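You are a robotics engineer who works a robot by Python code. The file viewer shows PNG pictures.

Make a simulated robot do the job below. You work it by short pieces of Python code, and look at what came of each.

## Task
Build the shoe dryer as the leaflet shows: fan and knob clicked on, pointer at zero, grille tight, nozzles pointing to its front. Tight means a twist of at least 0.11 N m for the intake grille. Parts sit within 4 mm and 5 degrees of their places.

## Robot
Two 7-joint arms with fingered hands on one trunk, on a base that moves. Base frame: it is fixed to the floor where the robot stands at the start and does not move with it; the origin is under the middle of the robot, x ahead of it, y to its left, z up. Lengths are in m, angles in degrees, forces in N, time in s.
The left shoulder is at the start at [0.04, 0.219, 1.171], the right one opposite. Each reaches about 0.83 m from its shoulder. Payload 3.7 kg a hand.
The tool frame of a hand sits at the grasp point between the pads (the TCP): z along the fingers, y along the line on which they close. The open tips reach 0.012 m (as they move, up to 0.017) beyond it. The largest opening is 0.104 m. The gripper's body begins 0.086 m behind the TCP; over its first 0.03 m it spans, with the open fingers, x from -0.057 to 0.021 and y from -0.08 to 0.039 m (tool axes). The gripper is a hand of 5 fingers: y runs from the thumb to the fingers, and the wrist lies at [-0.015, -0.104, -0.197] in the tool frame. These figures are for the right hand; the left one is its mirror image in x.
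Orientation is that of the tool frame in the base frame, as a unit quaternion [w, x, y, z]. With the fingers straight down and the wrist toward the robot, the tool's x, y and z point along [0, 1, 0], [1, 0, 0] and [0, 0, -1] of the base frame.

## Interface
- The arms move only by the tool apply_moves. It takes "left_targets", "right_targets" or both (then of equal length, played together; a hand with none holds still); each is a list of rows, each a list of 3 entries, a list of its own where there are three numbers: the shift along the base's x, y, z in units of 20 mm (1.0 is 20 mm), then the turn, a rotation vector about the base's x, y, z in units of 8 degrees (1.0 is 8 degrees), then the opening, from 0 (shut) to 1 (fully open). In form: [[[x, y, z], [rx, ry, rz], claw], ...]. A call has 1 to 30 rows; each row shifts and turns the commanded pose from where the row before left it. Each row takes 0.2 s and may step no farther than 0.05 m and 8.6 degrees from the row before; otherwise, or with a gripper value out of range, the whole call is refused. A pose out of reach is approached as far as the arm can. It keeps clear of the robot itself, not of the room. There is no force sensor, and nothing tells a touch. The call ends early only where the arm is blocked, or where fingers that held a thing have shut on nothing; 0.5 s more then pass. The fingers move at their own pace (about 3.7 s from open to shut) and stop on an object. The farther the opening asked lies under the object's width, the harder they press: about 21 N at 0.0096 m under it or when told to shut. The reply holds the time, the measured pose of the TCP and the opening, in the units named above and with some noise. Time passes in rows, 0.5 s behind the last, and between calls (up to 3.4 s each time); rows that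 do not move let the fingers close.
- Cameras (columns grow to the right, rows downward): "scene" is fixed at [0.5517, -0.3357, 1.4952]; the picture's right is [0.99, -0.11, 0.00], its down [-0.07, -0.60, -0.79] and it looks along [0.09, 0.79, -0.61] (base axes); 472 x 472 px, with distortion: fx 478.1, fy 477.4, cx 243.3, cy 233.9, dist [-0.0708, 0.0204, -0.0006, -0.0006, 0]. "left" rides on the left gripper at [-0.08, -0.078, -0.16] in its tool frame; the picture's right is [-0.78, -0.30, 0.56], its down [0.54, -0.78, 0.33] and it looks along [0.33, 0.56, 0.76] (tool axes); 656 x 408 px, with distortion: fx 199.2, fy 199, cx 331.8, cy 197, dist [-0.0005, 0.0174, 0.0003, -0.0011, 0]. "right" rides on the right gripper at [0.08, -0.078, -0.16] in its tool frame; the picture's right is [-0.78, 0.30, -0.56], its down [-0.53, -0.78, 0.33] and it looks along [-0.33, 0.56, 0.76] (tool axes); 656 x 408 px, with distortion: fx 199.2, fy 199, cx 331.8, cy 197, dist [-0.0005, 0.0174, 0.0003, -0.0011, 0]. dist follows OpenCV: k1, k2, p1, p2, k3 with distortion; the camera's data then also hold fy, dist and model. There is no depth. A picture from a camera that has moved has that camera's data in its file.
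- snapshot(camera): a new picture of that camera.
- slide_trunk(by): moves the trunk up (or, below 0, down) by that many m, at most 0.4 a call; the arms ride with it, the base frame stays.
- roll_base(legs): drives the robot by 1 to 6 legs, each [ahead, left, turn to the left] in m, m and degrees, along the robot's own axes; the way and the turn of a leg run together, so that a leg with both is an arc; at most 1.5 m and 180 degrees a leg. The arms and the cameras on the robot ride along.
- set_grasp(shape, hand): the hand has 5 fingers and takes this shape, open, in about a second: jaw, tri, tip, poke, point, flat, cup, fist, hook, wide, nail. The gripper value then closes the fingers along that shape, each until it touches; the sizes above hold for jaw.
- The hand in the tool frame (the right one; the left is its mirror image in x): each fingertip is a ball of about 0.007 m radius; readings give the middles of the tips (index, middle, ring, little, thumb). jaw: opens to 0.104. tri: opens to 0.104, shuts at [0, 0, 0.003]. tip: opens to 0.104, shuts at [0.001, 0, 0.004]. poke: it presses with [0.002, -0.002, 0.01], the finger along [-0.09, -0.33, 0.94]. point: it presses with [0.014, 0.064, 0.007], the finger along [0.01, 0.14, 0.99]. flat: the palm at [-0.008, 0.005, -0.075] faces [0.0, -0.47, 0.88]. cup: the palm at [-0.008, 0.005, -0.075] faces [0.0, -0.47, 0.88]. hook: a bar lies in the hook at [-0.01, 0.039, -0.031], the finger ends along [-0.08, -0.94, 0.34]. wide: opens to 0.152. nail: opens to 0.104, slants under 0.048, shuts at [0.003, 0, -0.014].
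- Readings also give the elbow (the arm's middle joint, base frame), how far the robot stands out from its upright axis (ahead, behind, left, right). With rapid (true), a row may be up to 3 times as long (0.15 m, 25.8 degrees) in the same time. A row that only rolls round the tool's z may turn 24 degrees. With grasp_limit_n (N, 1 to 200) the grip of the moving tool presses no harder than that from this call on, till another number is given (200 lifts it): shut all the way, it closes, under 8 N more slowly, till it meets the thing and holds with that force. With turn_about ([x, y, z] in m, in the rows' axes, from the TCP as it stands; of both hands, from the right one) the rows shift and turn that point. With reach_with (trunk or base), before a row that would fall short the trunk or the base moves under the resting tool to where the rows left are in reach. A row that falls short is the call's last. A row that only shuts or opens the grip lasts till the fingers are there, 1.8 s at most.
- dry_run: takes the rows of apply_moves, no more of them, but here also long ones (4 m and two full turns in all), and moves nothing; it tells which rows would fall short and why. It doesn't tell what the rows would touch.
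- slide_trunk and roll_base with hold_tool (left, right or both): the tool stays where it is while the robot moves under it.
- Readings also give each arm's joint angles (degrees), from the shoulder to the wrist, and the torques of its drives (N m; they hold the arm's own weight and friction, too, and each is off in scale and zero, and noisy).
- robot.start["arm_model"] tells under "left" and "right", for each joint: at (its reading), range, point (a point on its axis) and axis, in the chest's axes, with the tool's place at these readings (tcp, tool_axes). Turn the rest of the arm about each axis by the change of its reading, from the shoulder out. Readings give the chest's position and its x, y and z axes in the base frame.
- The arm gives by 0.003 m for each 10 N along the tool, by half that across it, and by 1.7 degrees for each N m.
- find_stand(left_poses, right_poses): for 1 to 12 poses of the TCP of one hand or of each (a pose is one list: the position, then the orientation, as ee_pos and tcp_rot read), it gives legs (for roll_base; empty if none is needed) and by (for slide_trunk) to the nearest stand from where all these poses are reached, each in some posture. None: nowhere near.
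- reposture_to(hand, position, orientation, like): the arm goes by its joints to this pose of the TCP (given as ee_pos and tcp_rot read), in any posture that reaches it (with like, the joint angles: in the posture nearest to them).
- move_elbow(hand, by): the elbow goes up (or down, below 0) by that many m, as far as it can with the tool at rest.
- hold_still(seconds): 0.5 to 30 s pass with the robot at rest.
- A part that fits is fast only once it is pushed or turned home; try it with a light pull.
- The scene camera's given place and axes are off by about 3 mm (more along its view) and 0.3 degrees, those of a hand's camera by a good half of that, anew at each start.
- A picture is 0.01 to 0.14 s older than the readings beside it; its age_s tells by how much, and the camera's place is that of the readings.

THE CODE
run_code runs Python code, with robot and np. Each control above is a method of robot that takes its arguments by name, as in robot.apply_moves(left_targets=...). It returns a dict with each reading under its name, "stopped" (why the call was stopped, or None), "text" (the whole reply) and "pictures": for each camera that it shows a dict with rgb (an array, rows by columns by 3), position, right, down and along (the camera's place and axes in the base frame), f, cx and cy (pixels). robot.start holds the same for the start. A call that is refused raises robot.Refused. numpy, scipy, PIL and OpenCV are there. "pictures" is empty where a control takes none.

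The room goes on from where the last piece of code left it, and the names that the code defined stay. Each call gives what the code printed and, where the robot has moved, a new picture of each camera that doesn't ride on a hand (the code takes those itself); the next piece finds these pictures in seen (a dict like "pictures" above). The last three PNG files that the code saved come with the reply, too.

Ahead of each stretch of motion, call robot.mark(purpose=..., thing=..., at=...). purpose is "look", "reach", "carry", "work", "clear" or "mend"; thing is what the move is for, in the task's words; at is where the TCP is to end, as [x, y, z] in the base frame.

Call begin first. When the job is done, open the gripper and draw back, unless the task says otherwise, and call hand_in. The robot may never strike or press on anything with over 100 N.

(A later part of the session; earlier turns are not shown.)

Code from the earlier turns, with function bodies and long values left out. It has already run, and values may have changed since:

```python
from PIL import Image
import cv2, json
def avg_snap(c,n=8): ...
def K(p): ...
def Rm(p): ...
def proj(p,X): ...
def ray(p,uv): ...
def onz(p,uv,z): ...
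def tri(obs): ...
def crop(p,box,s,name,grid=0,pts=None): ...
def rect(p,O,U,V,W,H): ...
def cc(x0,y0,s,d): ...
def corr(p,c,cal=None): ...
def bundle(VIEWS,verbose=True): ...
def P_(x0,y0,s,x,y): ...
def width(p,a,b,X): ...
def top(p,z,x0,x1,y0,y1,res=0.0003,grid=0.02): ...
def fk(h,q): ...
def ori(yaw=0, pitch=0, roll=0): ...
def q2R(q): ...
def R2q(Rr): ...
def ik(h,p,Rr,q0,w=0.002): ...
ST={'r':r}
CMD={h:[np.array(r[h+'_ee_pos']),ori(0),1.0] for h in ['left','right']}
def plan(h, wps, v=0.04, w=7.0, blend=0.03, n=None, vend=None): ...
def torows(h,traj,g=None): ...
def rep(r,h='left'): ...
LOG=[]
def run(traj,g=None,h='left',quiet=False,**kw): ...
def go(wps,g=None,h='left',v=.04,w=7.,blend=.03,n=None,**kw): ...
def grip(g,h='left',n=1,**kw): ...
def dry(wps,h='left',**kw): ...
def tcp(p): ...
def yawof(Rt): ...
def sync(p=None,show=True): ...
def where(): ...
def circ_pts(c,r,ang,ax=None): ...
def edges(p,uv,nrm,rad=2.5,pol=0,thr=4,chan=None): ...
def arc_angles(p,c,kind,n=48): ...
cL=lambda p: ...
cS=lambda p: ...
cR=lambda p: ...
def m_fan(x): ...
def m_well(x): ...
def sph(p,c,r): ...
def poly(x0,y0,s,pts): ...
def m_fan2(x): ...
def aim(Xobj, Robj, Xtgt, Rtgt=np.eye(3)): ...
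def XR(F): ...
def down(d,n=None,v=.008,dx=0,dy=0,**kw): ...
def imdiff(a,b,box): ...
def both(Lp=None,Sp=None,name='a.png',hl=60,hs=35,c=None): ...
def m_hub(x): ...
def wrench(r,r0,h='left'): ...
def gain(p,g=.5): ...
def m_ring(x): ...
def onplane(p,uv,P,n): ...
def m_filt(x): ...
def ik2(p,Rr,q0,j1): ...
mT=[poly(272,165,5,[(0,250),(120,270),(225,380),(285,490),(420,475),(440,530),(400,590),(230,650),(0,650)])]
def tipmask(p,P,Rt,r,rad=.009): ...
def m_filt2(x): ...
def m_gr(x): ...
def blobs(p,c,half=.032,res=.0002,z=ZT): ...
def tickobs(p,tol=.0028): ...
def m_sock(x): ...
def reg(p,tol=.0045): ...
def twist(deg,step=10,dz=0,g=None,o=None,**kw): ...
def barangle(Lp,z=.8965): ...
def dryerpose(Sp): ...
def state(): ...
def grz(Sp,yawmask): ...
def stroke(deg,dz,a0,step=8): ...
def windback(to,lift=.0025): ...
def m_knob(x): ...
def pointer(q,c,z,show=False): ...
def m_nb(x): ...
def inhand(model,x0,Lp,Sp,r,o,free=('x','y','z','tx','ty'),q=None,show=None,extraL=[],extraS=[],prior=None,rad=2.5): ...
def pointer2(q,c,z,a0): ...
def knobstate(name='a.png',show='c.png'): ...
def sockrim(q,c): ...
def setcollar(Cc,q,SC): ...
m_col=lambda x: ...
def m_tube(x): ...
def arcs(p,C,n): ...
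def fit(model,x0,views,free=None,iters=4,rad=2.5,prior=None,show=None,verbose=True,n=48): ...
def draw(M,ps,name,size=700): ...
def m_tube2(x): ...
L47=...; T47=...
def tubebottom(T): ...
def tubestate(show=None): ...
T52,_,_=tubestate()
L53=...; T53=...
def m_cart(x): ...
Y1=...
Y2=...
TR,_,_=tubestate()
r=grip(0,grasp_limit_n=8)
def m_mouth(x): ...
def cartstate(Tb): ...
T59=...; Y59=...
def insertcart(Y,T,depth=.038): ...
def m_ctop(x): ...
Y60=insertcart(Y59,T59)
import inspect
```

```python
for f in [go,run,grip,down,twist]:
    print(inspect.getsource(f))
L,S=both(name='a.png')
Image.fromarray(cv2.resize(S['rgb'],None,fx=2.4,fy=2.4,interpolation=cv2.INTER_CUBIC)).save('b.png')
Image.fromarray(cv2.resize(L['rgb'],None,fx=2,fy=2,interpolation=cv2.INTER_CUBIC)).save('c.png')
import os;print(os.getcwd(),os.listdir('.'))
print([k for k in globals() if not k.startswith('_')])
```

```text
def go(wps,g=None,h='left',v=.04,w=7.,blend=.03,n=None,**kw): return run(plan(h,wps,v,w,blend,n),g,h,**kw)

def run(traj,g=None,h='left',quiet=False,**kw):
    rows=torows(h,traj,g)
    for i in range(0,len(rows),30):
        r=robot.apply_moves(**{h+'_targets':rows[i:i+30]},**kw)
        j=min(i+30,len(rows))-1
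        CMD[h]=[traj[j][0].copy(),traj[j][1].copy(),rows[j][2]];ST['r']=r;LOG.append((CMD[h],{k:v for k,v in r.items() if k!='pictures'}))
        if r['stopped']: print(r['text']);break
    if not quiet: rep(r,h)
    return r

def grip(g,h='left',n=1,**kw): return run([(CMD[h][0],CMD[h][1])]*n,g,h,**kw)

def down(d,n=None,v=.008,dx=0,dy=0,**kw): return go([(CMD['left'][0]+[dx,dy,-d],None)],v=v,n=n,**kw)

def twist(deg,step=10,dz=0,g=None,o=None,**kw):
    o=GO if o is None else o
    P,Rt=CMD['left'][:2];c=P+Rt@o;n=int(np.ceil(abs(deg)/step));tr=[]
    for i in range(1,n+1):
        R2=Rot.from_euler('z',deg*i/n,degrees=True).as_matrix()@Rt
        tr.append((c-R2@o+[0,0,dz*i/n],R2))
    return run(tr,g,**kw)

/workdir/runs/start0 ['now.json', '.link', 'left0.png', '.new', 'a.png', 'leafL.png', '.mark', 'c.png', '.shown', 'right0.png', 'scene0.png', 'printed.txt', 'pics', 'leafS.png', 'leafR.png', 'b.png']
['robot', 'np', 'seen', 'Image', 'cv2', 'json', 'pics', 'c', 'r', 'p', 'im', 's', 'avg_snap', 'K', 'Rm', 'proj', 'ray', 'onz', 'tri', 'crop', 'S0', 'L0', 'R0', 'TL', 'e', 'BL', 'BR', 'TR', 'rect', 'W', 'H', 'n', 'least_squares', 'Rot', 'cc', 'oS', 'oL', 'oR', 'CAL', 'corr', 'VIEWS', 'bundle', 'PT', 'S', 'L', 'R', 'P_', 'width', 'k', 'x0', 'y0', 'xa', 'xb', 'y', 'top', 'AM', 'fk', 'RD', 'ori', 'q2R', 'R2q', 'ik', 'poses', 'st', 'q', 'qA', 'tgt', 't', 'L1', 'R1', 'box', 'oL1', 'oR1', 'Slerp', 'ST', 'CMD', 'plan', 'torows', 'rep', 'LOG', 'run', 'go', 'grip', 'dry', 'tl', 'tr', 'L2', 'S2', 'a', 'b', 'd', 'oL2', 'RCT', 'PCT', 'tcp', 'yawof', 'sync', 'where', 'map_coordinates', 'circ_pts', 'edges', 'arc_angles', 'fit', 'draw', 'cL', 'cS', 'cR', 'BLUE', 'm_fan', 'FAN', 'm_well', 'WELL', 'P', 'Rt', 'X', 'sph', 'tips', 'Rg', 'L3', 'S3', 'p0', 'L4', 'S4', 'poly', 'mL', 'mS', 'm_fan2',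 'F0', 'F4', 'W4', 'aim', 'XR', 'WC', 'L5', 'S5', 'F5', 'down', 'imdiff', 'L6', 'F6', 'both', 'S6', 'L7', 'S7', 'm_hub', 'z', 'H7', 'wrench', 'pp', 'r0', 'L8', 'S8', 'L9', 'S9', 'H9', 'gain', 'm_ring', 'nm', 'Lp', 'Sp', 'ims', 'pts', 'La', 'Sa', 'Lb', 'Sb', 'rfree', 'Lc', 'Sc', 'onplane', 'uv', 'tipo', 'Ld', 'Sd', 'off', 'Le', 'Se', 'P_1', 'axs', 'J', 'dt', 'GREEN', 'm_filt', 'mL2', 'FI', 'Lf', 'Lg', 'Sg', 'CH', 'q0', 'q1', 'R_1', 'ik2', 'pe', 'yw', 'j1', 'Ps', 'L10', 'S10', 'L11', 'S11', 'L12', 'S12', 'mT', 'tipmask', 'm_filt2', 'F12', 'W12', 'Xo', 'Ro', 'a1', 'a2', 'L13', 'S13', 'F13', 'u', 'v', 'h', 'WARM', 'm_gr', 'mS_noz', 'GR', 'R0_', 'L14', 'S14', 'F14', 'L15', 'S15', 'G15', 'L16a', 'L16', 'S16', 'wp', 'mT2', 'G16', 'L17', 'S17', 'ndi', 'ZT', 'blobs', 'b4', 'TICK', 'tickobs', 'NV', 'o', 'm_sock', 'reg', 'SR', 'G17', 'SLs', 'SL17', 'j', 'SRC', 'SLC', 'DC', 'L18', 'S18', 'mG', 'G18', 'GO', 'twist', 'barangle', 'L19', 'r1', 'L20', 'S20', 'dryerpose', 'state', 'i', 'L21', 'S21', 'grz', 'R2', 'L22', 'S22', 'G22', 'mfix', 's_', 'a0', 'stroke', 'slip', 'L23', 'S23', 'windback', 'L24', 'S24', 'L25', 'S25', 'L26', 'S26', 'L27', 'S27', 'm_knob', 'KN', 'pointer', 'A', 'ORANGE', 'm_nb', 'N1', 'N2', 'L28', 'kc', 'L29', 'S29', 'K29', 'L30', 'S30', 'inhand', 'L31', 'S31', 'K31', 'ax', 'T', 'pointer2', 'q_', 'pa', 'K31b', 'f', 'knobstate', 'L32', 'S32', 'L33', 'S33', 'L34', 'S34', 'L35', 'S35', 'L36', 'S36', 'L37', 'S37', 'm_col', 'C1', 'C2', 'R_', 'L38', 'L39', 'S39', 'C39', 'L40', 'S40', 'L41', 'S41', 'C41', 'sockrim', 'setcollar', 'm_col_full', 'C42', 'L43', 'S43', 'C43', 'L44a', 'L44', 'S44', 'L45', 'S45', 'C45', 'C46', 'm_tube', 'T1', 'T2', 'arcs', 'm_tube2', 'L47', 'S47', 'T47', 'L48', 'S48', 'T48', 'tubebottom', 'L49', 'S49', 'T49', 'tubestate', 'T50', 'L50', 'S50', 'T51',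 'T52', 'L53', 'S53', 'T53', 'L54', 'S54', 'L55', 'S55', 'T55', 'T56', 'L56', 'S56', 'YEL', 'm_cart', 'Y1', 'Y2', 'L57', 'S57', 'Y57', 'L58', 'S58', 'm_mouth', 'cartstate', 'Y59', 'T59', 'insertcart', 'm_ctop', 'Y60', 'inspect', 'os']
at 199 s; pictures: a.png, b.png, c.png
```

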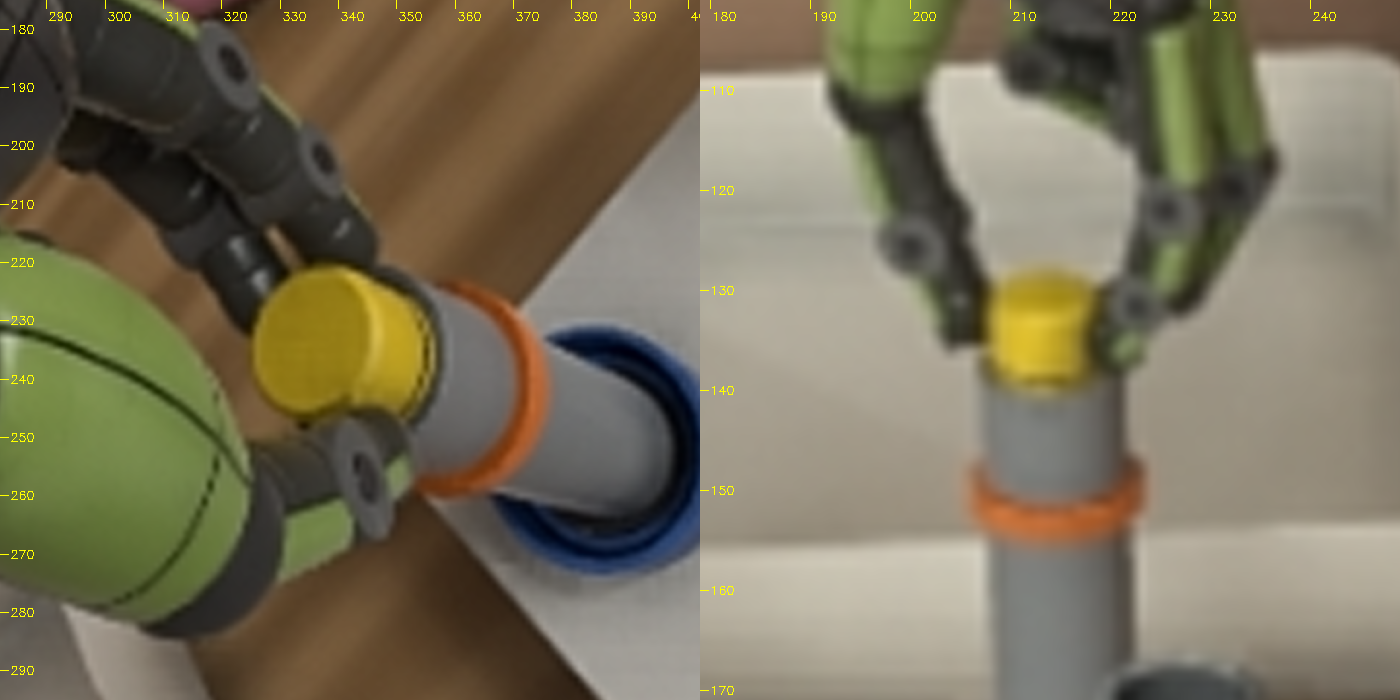

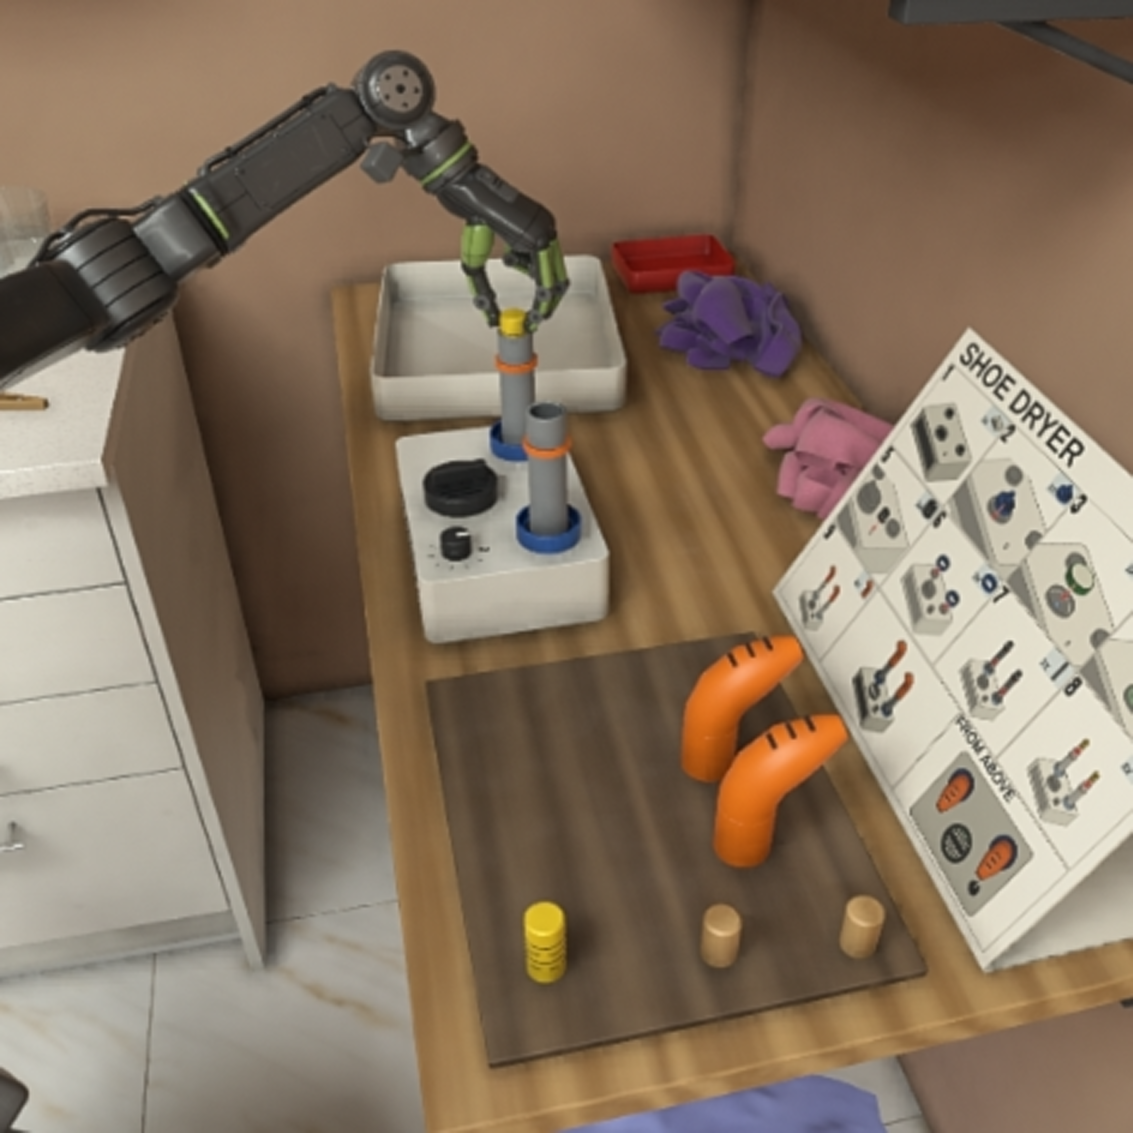

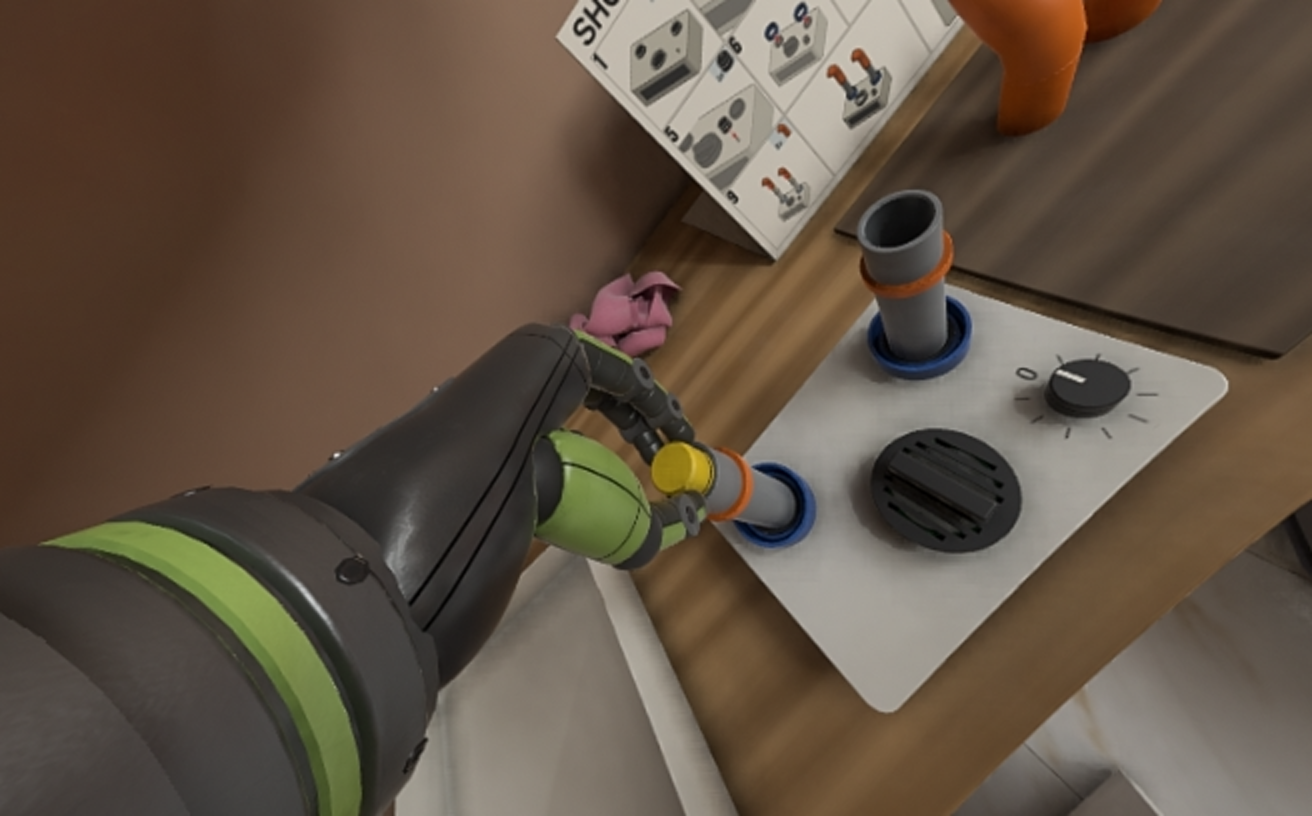

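View /workdir/runs/start0/leafL.png

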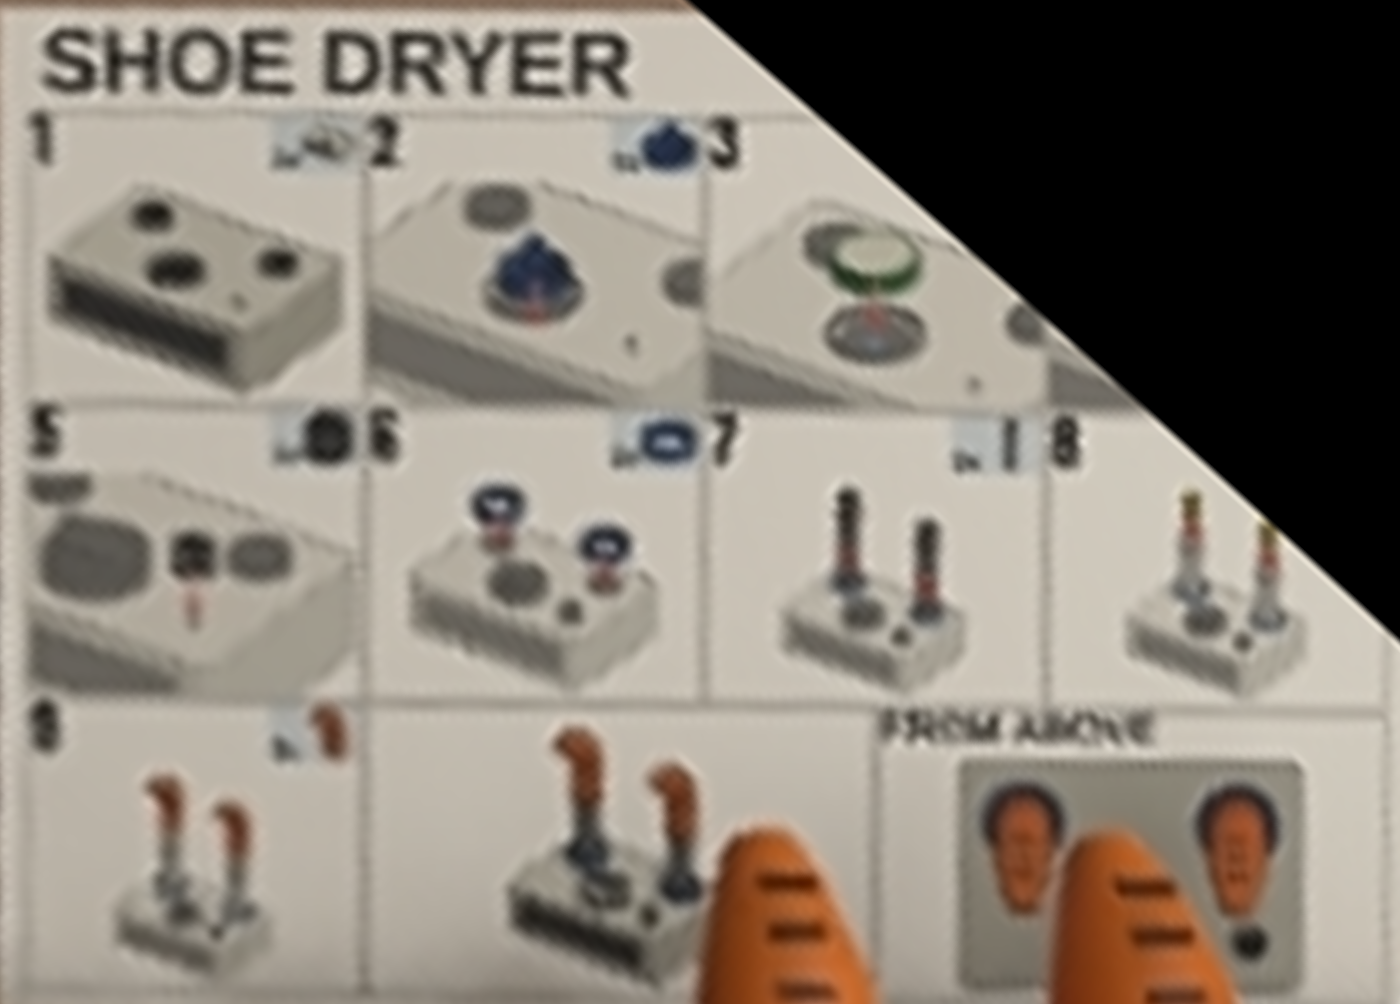

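```python
p=CMD['left'][0]-[0,0,.0015]
robot.mark(purpose='clear',thing='cartridge',at=[float(x) for x in p])
r=run([(p,CMD['left'][1])]*2,[0,.38])
L61,S61=both(name='a.png')
```

```text
t 201.1 stopped None pos [0.5927 0.6655 1.0164] err mm [ 0.2  0.4 -1. ] rot err [ 0.25  0.05 -0.11] w 0.0378
   q [45.1, 72.7, -11.8, 61.3, 84.1, -83.7, -37.7] tq [8.07, 10.21, 4.77, 2.06, 0.52, 0.43, 0.15] chest [0.1335, 0.0502, 1.1663]
   tips [[-0.009, 0.0263, 0.0039], [0.0082, 0.0259, 0.0041], [0.0251, -0.0062, -0.0552], [0.0362, -0.008, -0.0629], [0.0, -0.0274, 0.003]]
at 201 s; pictures: scene, a.png
```

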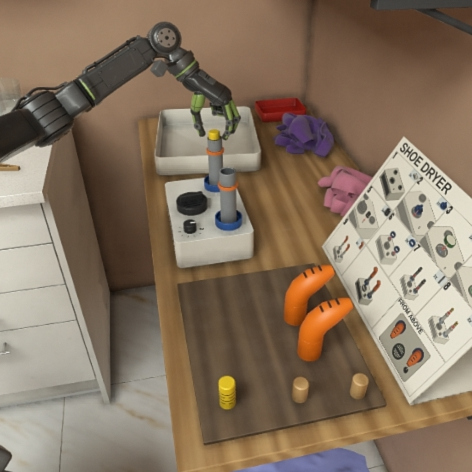

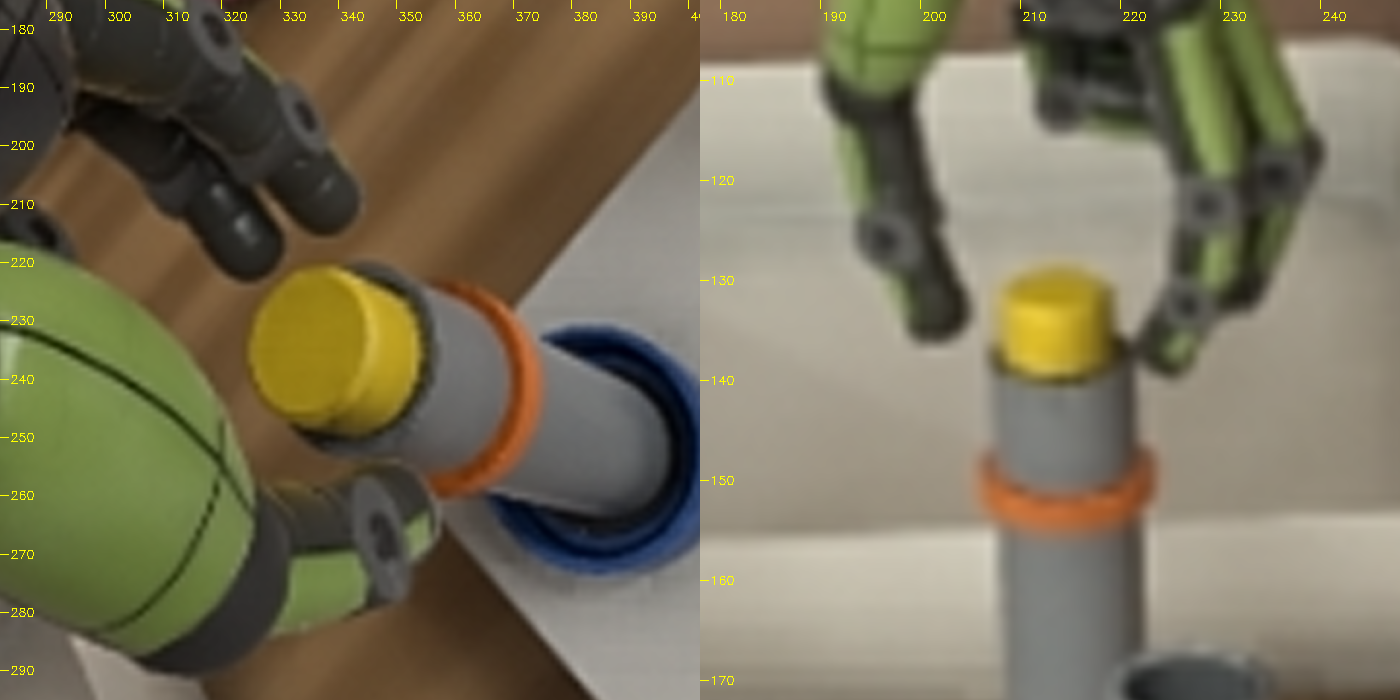

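```python
print({k:round(float(v),4) for k,v in Y60.items()})
Ya=fit(m_ctop,Y60,[(cL(L),mT),(cS(S),None)],free=['x','y','z'],rad=2.5)
Y61=fit(m_ctop,Y60,[(cL(L61),mT),(cS(S61),None)],free=['x','y','z'],rad=2.5,show='c.png')
print(T52,TR,Y2)
Image.fromarray(np.hstack([crop(x,(195,120,235,160),16,None,5) for x in (S,S61)])).save('b.png')
for l in LOG[-9:]: print(np.round(l[0][0],4),round(yawof(l[0][1]),1),l[0][2],l[1].get('time'))
```

```text
{'x': 0.5913, 'y': 0.6653, 'z': 0.9681, 'h': 0.0545, 'r': 0.0124, 'tx': 0.0, 'ty': 0.0}
{'x': 0.591, 'y': 0.6654, 'z': 0.968} med res 0.15 n 60
{'x': 0.5906, 'y': 0.6656, 'z': 0.9653} med res 0.17 n 62
{'x': np.float64(0.5921307291668839), 'y': np.float64(0.6661602874012831), 'z': np.float64(1.0056032500648913), 'ri': np.float64(0.013467424527295489), 'r': np.float64(0.017400096395411357), 'rr': np.float64(0.020027389825844757), 'd1': np.float64(0.026984040946233107), 'd2': np.float64(0.034140713918506115), 'L': np.float64(0.16828953184023462), 'rb': np.float64(0.01699217535675941), 'tx': np.float64(0.011647558941286601), 'ty': np.float64(-0.014355023755077648)} {'x': np.float64(0.6094335988036286), 'y': np.float64(0.5124209360348344), 'z': np.float64(1.004521907606318), 'ri': np.float64(0.013467424527295489), 'r': np.float64(0.017400096395411357), 'rr': np.float64(0.020027389825844757), 'd1': np.float64(0.026984040946233107), 'd2': np.float64(0.034140713918506115), 'L': np.float64(0.16828953184023462), 'rb': np.float64(0.01699217535675941), 'tx': np.float64(0.0028847824982095515), 'ty': np.float64(-0.004146491715242899)} {'x': np.float64(0.5717481500830184), 'y': np.float64(0.10987096123073238), 'z': 0.8098, 'h': np.float64(0.05449122471191048), 'r': np.float64(0.01239447435726743)}
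[0.6107 0.5109 0.9825] -22.0 0.0 None
[0.6107 0.5109 0.9905] -22.0 0.47 None
[0.6415 0.3898 0.888 ] -8.0 0.38 None
[0.6424 0.3894 0.8615] -8.0 0.38 None
[0.6424 0.3894 0.8615] -8.0 0.0 None
[0.5933 0.6658 1.064 ] -15.0 0.0 None
[0.5925 0.6651 1.0509] -15.0 0.0 None
[0.5925 0.6651 1.0189] -15.0 0.0 None
[0.5925 0.6651 1.0174] -15.0 0.38 None
at 201 s; pictures: c.png, b.png
```

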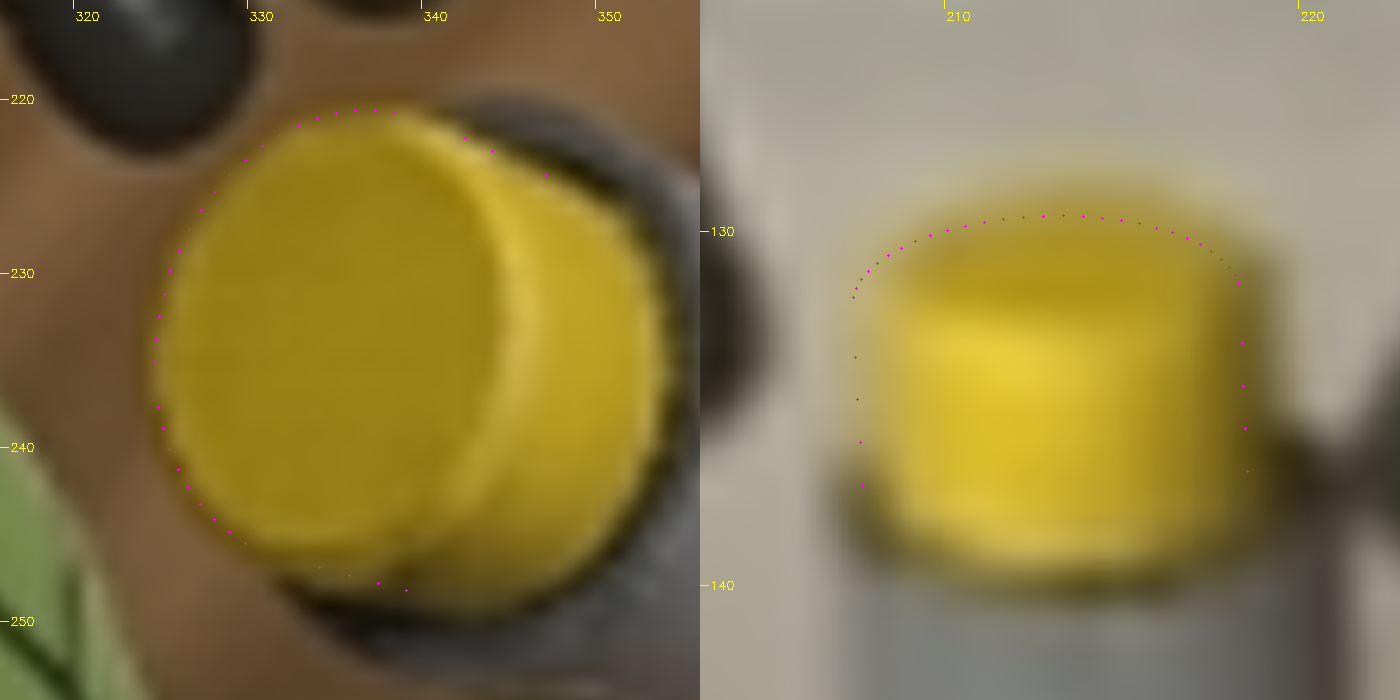

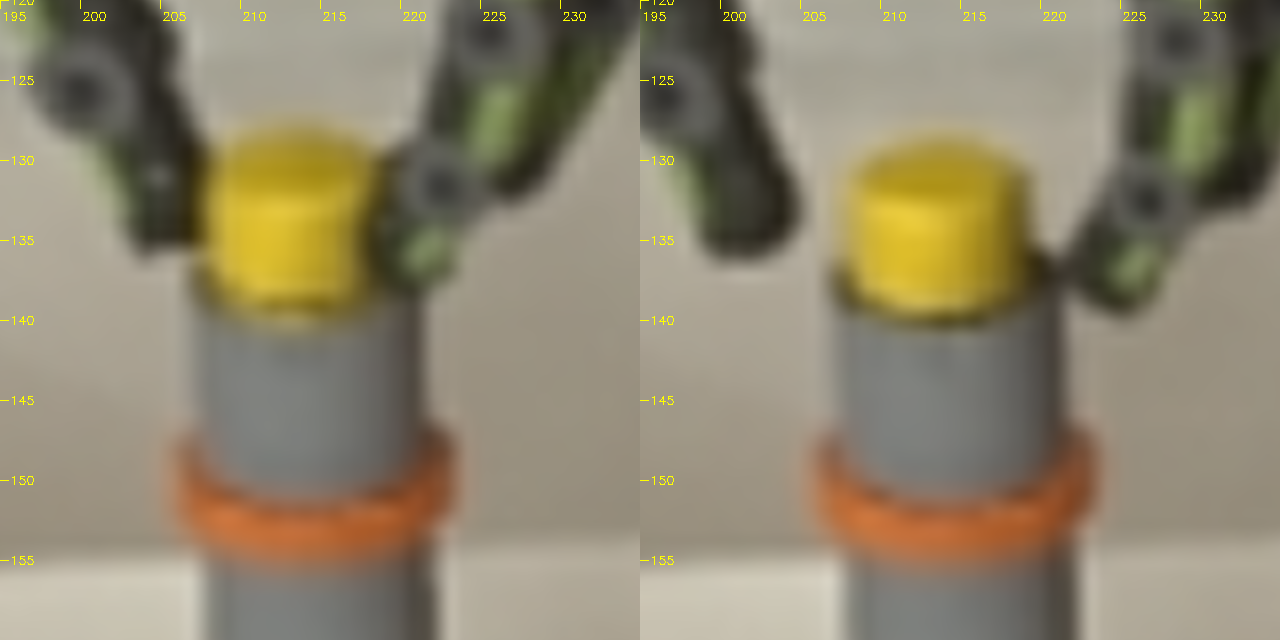

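```python
ims=[]
for Lp,T_ in [(L47,T47),(L53,T53)]:
    q=cL(Lp);X,ax=XR(T_);u,v=np.round(proj(q,X)[0]);print(q['position']-X)
    pts=proj(q,circ_pts(X-[0,0,.04],.0135,np.linspace(0,6.28,24)))
    ims.append(crop(gain(q,.45),(u-25,v-25,u+25,v+25),14,None,10,pts))
Image.fromarray(np.hstack(ims)).save('b.png')
```

```text
[-0.095  -0.0574  0.1837]
[-0.1019 -0.0455  0.1824]
at 201 s; pictures: b.png
```

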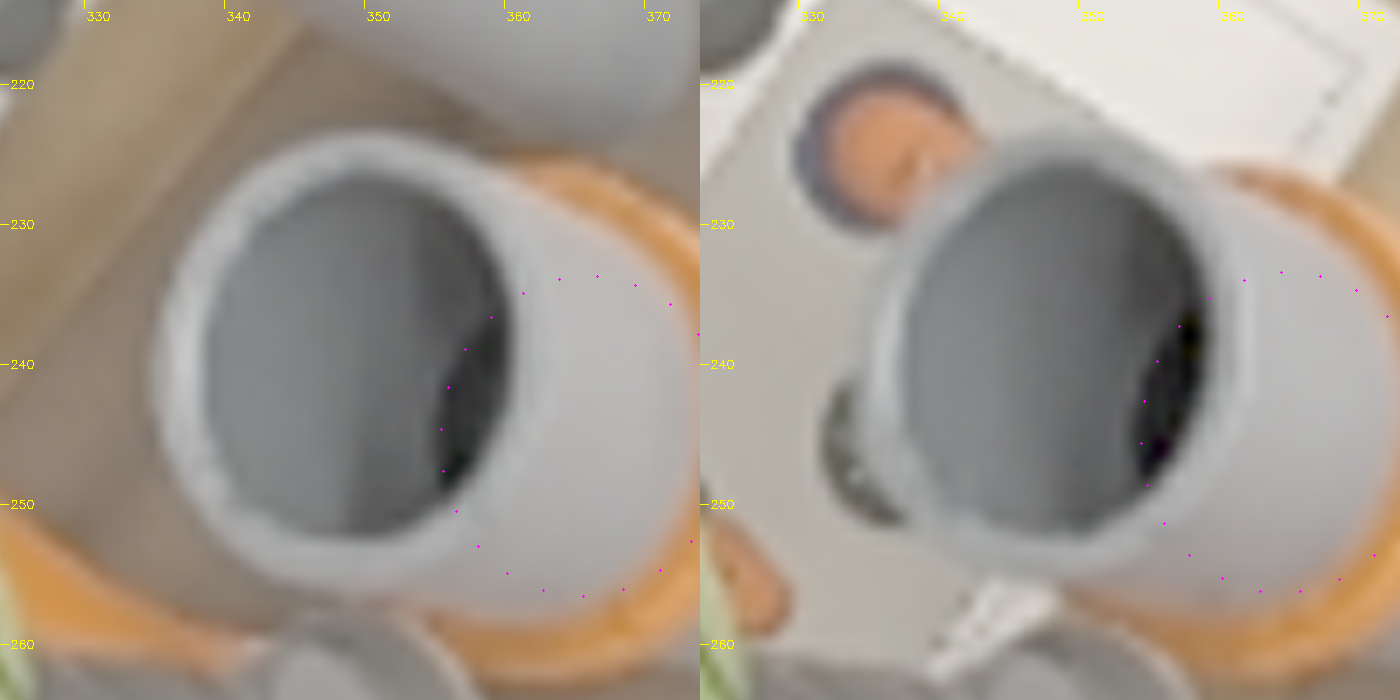

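```python
R_=ori(-18)
tgt=np.array([Y2['x']+.0005,Y2['y']-.001,.888])
wp=[(CMD['left'][0]+[0,0,.045],None),([.585,.42,1.05],ori(-16)),([tgt[0],tgt[1],.93],R_),(tgt,R_)]
dry(wp,blend=.02)
robot.mark(purpose='reach',thing='second cartridge',at=[float(tgt[0]),float(tgt[1]),.8615])
r=go(wp,blend=.02)
L62,S62=both(name='a.png',c=np.array([Y2['x'],Y2['y'],.85]))
P,Rt=tcp(L62)
Y62=fit(m_cart,Y2,[(cL(L62),mT+tipmask(cL(L62),P,Rt,r,.008)),(cS(S62),tipmask(cS(S62),P,Rt,r,.008))],free=['x','y'],rad=3,show='c.png')
print(P,CMD['left'][0])
Image.fromarray(cv2.resize(L62['rgb'],None,fx=2,fy=2,interpolation=cv2.INTER_CUBIC)).save('b.png')
```

```text
every row is in reach
left fingertips at the last pose, as now bent (base frame): [[0.594, 0.093, 0.883], [0.6, 0.11, 0.883], [0.574, 0.135, 0.943], [0.576, 0.146, 0.95], [0.545, 0.118, 0.884]]
t 206.0 stopped None pos [0.5705 0.1101 0.8883] err mm [-1.7  1.2  0.3] rot err [0.09 0.07 0.02] w 0.0378
   q [43.2, 28.8, -53.6, 121.6, 28.6, -91.9, 46.6] tq [10.59, -0.34, 5.0, 2.35, -0.4, 0.42, 0.08] chest [0.1329, 0.0489, 1.1666]
   tips [[-0.009, 0.0263, 0.0039], [0.0082, 0.0259, 0.0041], [0.0248, -0.0071, -0.0542], [0.0353, -0.0077, -0.0618], [0.0, -0.0274, 0.003]]
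{'x': 0.5709, 'y': 0.1092} med res 0.25 n 156
[0.5705 0.1102 0.8878] [0.5722 0.1089 0.888 ]
at 206 s; pictures: scene, a.png, c.png, b.png
```

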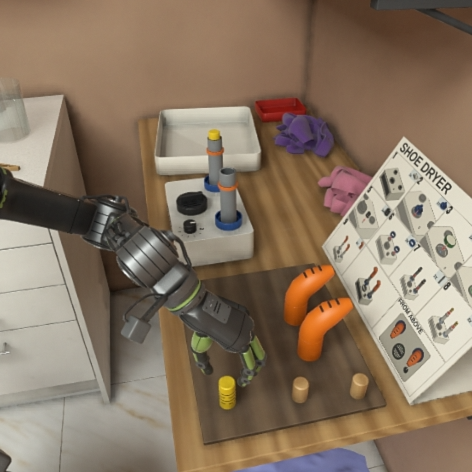

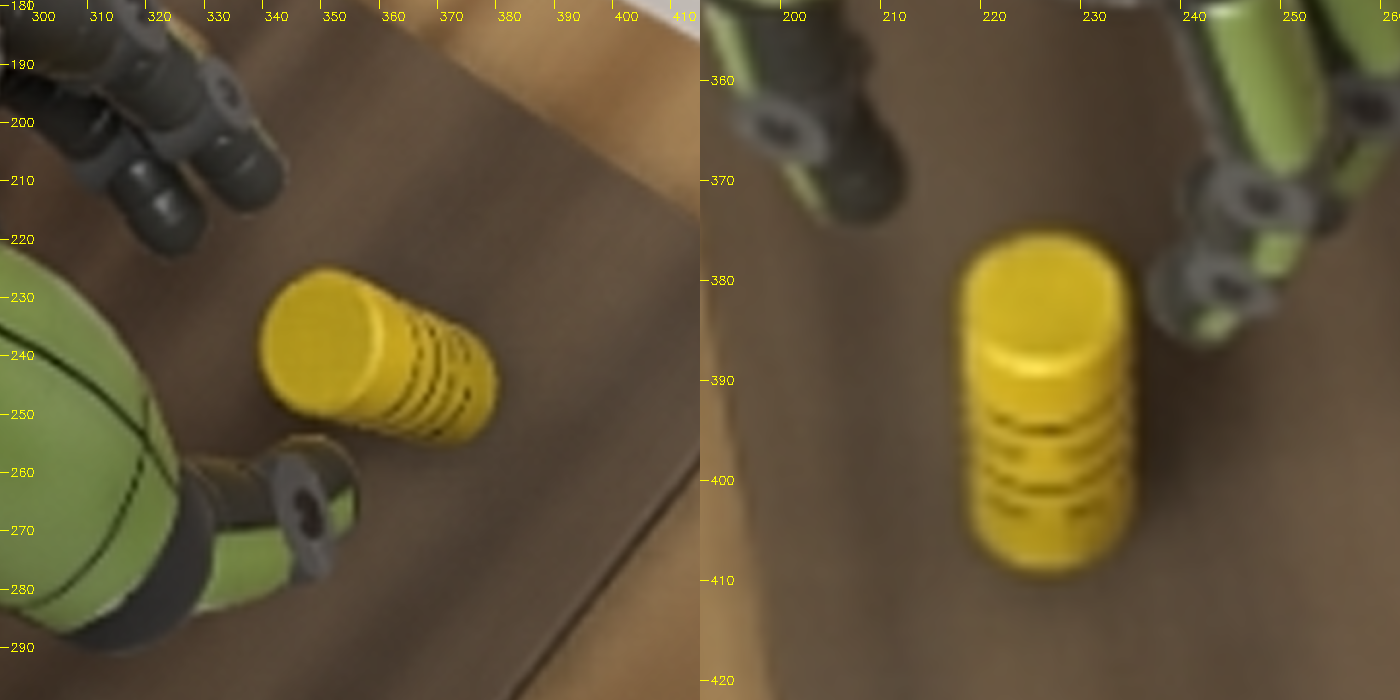

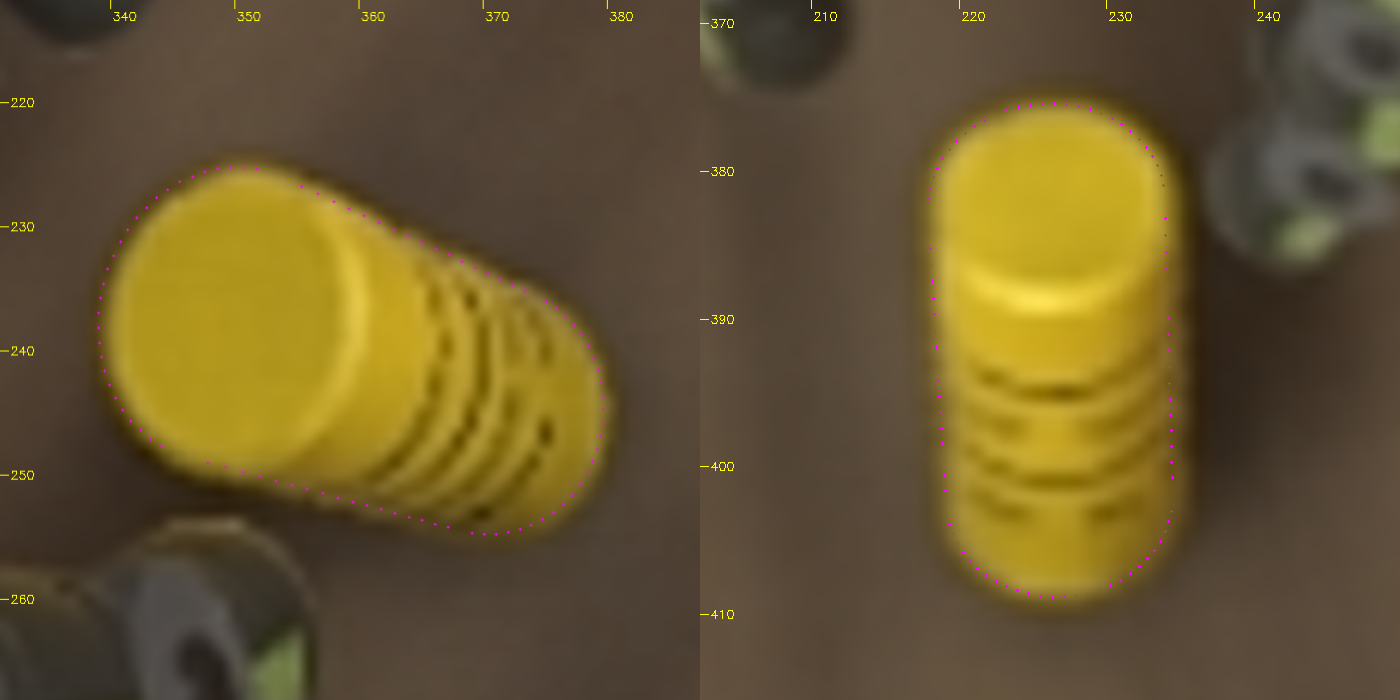

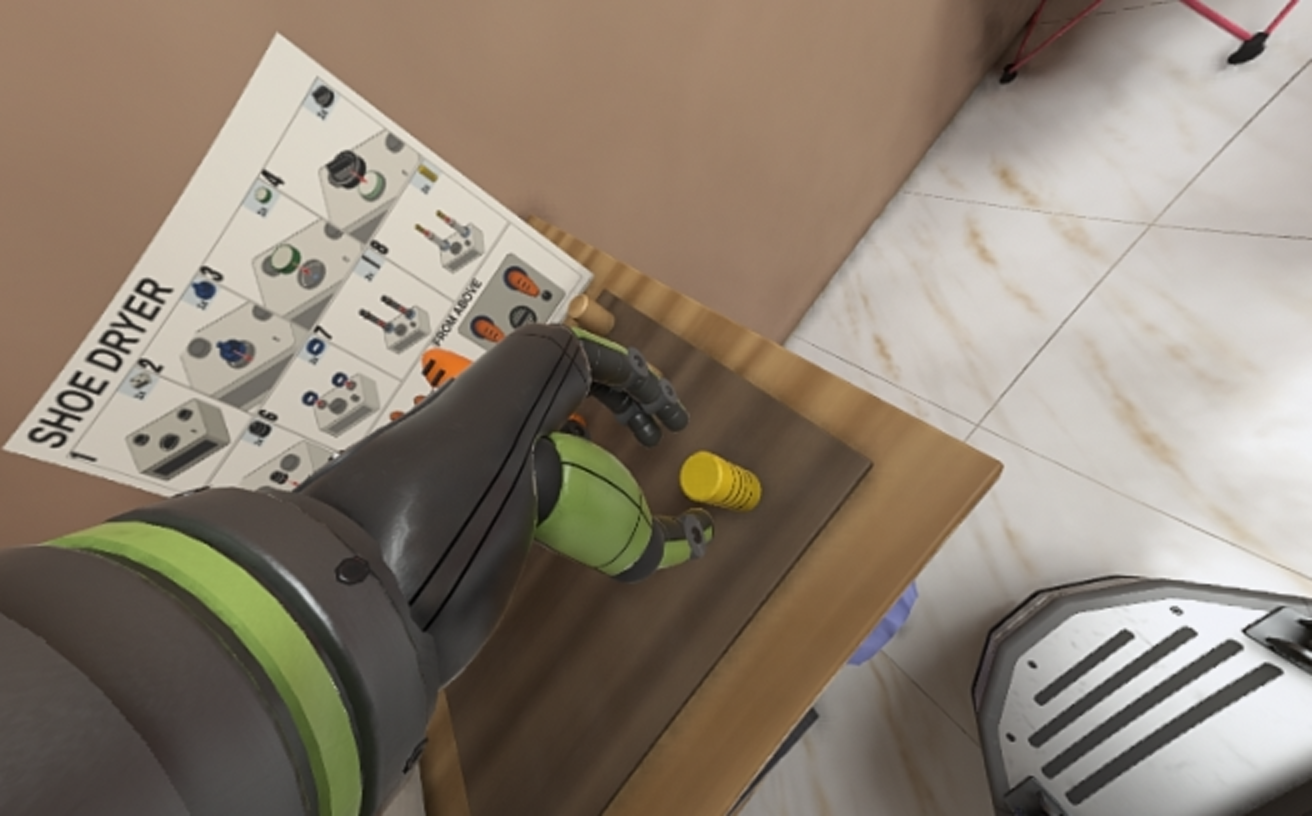

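```python
r=down(.0265,dx=.0009,dy=-.0011)
r=grip(0,grasp_limit_n=8)
L63,S63=both(name='a.png',c=np.array([Y2['x'],Y2['y'],.85]))
Y63=inhand(m_cart,Y1,L63,S63,r,[0,-.0005,.051],extraL=mT,rad=3)
```

```text
t 207.5 stopped None pos [0.5734 0.1077 0.8609] err mm [ 0.3 -0.1 -0.6] rot err [0.09 0.07 0.02] w 0.0378
   q [40.6, 28.9, -55.3, 119.4, 25.6, -87.9, 46.4] tq [10.57, -0.76, 4.41, 2.65, -0.56, 0.35, 0.11] chest [0.1329, 0.0488, 1.1666]
   tips [[-0.009, 0.0263, 0.0039], [0.0082, 0.0259, 0.0041], [0.0248, -0.0071, -0.0542], [0.0353, -0.0077, -0.0618], [0.0, -0.0274, 0.003]]
t 209.0 stopped None pos [0.5733 0.1076 0.8611] err mm [ 0.2 -0.2 -0.4] rot err [0.09 0.07 0.02] w 0.0179
   q [40.5, 28.9, -55.2, 119.5, 25.6, -87.9, 46.4] tq [10.58, -0.29, 4.48, 2.86, -0.44, 0.3, 0.08] chest [0.1329, 0.0488, 1.1666]
   tips [[-0.0082, 0.0161, 0.004], [0.0087, 0.0165, 0.0041], [0.0242, -0.0069, -0.06], [0.0358, -0.0078, -0.0661], [-0.0004, -0.0186, 0.0032]]
{'x': 0.5712, 'y': 0.1099, 'z': 0.8094, 'tx': 0.0182, 'ty': 0.0259} med res 0.20 n 102
  in tool [ 0.0019 -0.001   0.0531]
at 209 s; pictures: scene, a.png
```

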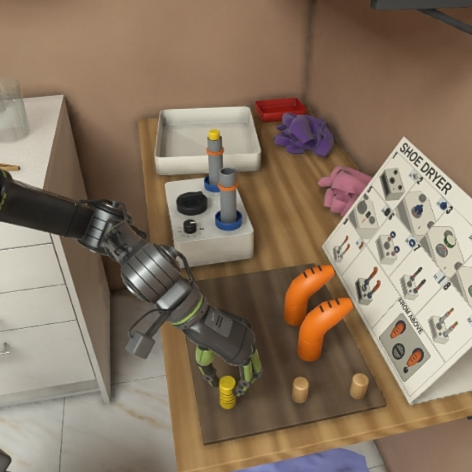

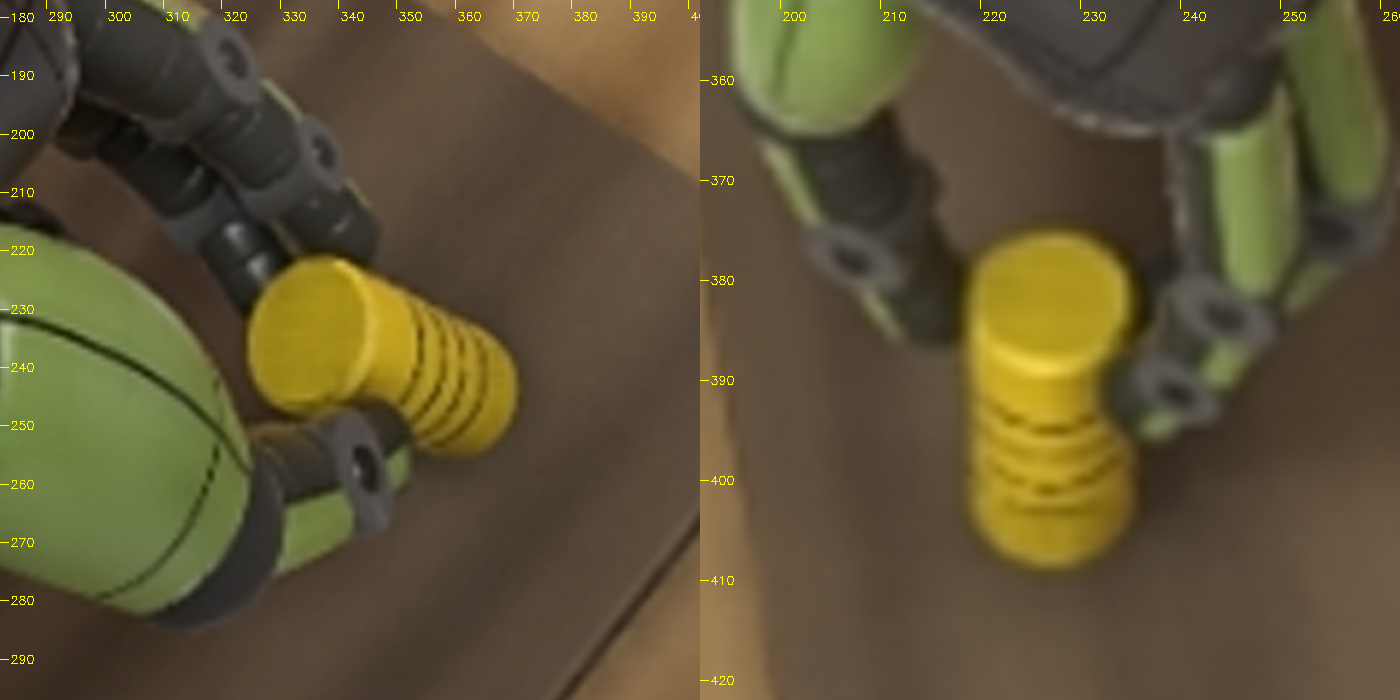

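```python
R_=ori(-18)
tgt=np.array([TR['x']+.0008,TR['y']-.0012,1.064])
p=CMD['left'][0]
wp=[(p+[0,0,.07],None),([.595,.36,1.09],R_),([tgt[0],tgt[1],1.09],R_),(tgt,R_)]
dry(wp,blend=.035)
robot.mark(purpose='carry',thing='second cartridge',at=[float(tgt[0]),float(tgt[1]),1.017])
r=go(wp,blend=.035)
Y64,T64=cartstate(TR)
L64=avg_snap('left',4)
Image.fromarray(cv2.resize(L64['rgb'],None,fx=2,fy=2,interpolation=cv2.INTER_CUBIC)).save('b.png')
```

```text
every row is in reach
left fingertips at the last pose, as now bent (base frame): [[0.622, 0.498, 1.059], [0.628, 0.515, 1.059], [0.611, 0.538, 1.123], [0.614, 0.548, 1.129], [0.592, 0.518, 1.06]]
t 213.5 stopped None pos [0.6092 0.511  1.061 ] err mm [-1.  -0.2 -3. ] rot err [ 0.09  0.07 -0.14] w 0.0185
   q [44.8, 69.3, -11.1, 91.0, 80.1, -88.2, -10.0] tq [9.74, 7.38, 5.33, 0.65, 0.16, 0.46, 0.13] chest [0.1323, 0.0506, 1.1674]
   tips [[-0.0086, 0.0159, 0.0042], [0.0087, 0.0165, 0.0041], [0.0255, -0.0041, -0.0662], [0.0365, -0.0052, -0.0704], [0.0007, -0.0183, 0.0032]]
{'x': 0.6075, 'y': 0.5134, 'z': 1.011, 'tx': 0.0131, 'ty': 0.0197} med res 0.27 n 103
  in tool [ 0.0016 -0.001   0.0517]
{'x': 0.6085, 'y': 0.511, 'z': 1.0051} med res 0.26 n 154
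cartridge - mouth [-1.   2.4  5.9]
at 213 s; pictures: scene, a.png, c.png, b.png
```

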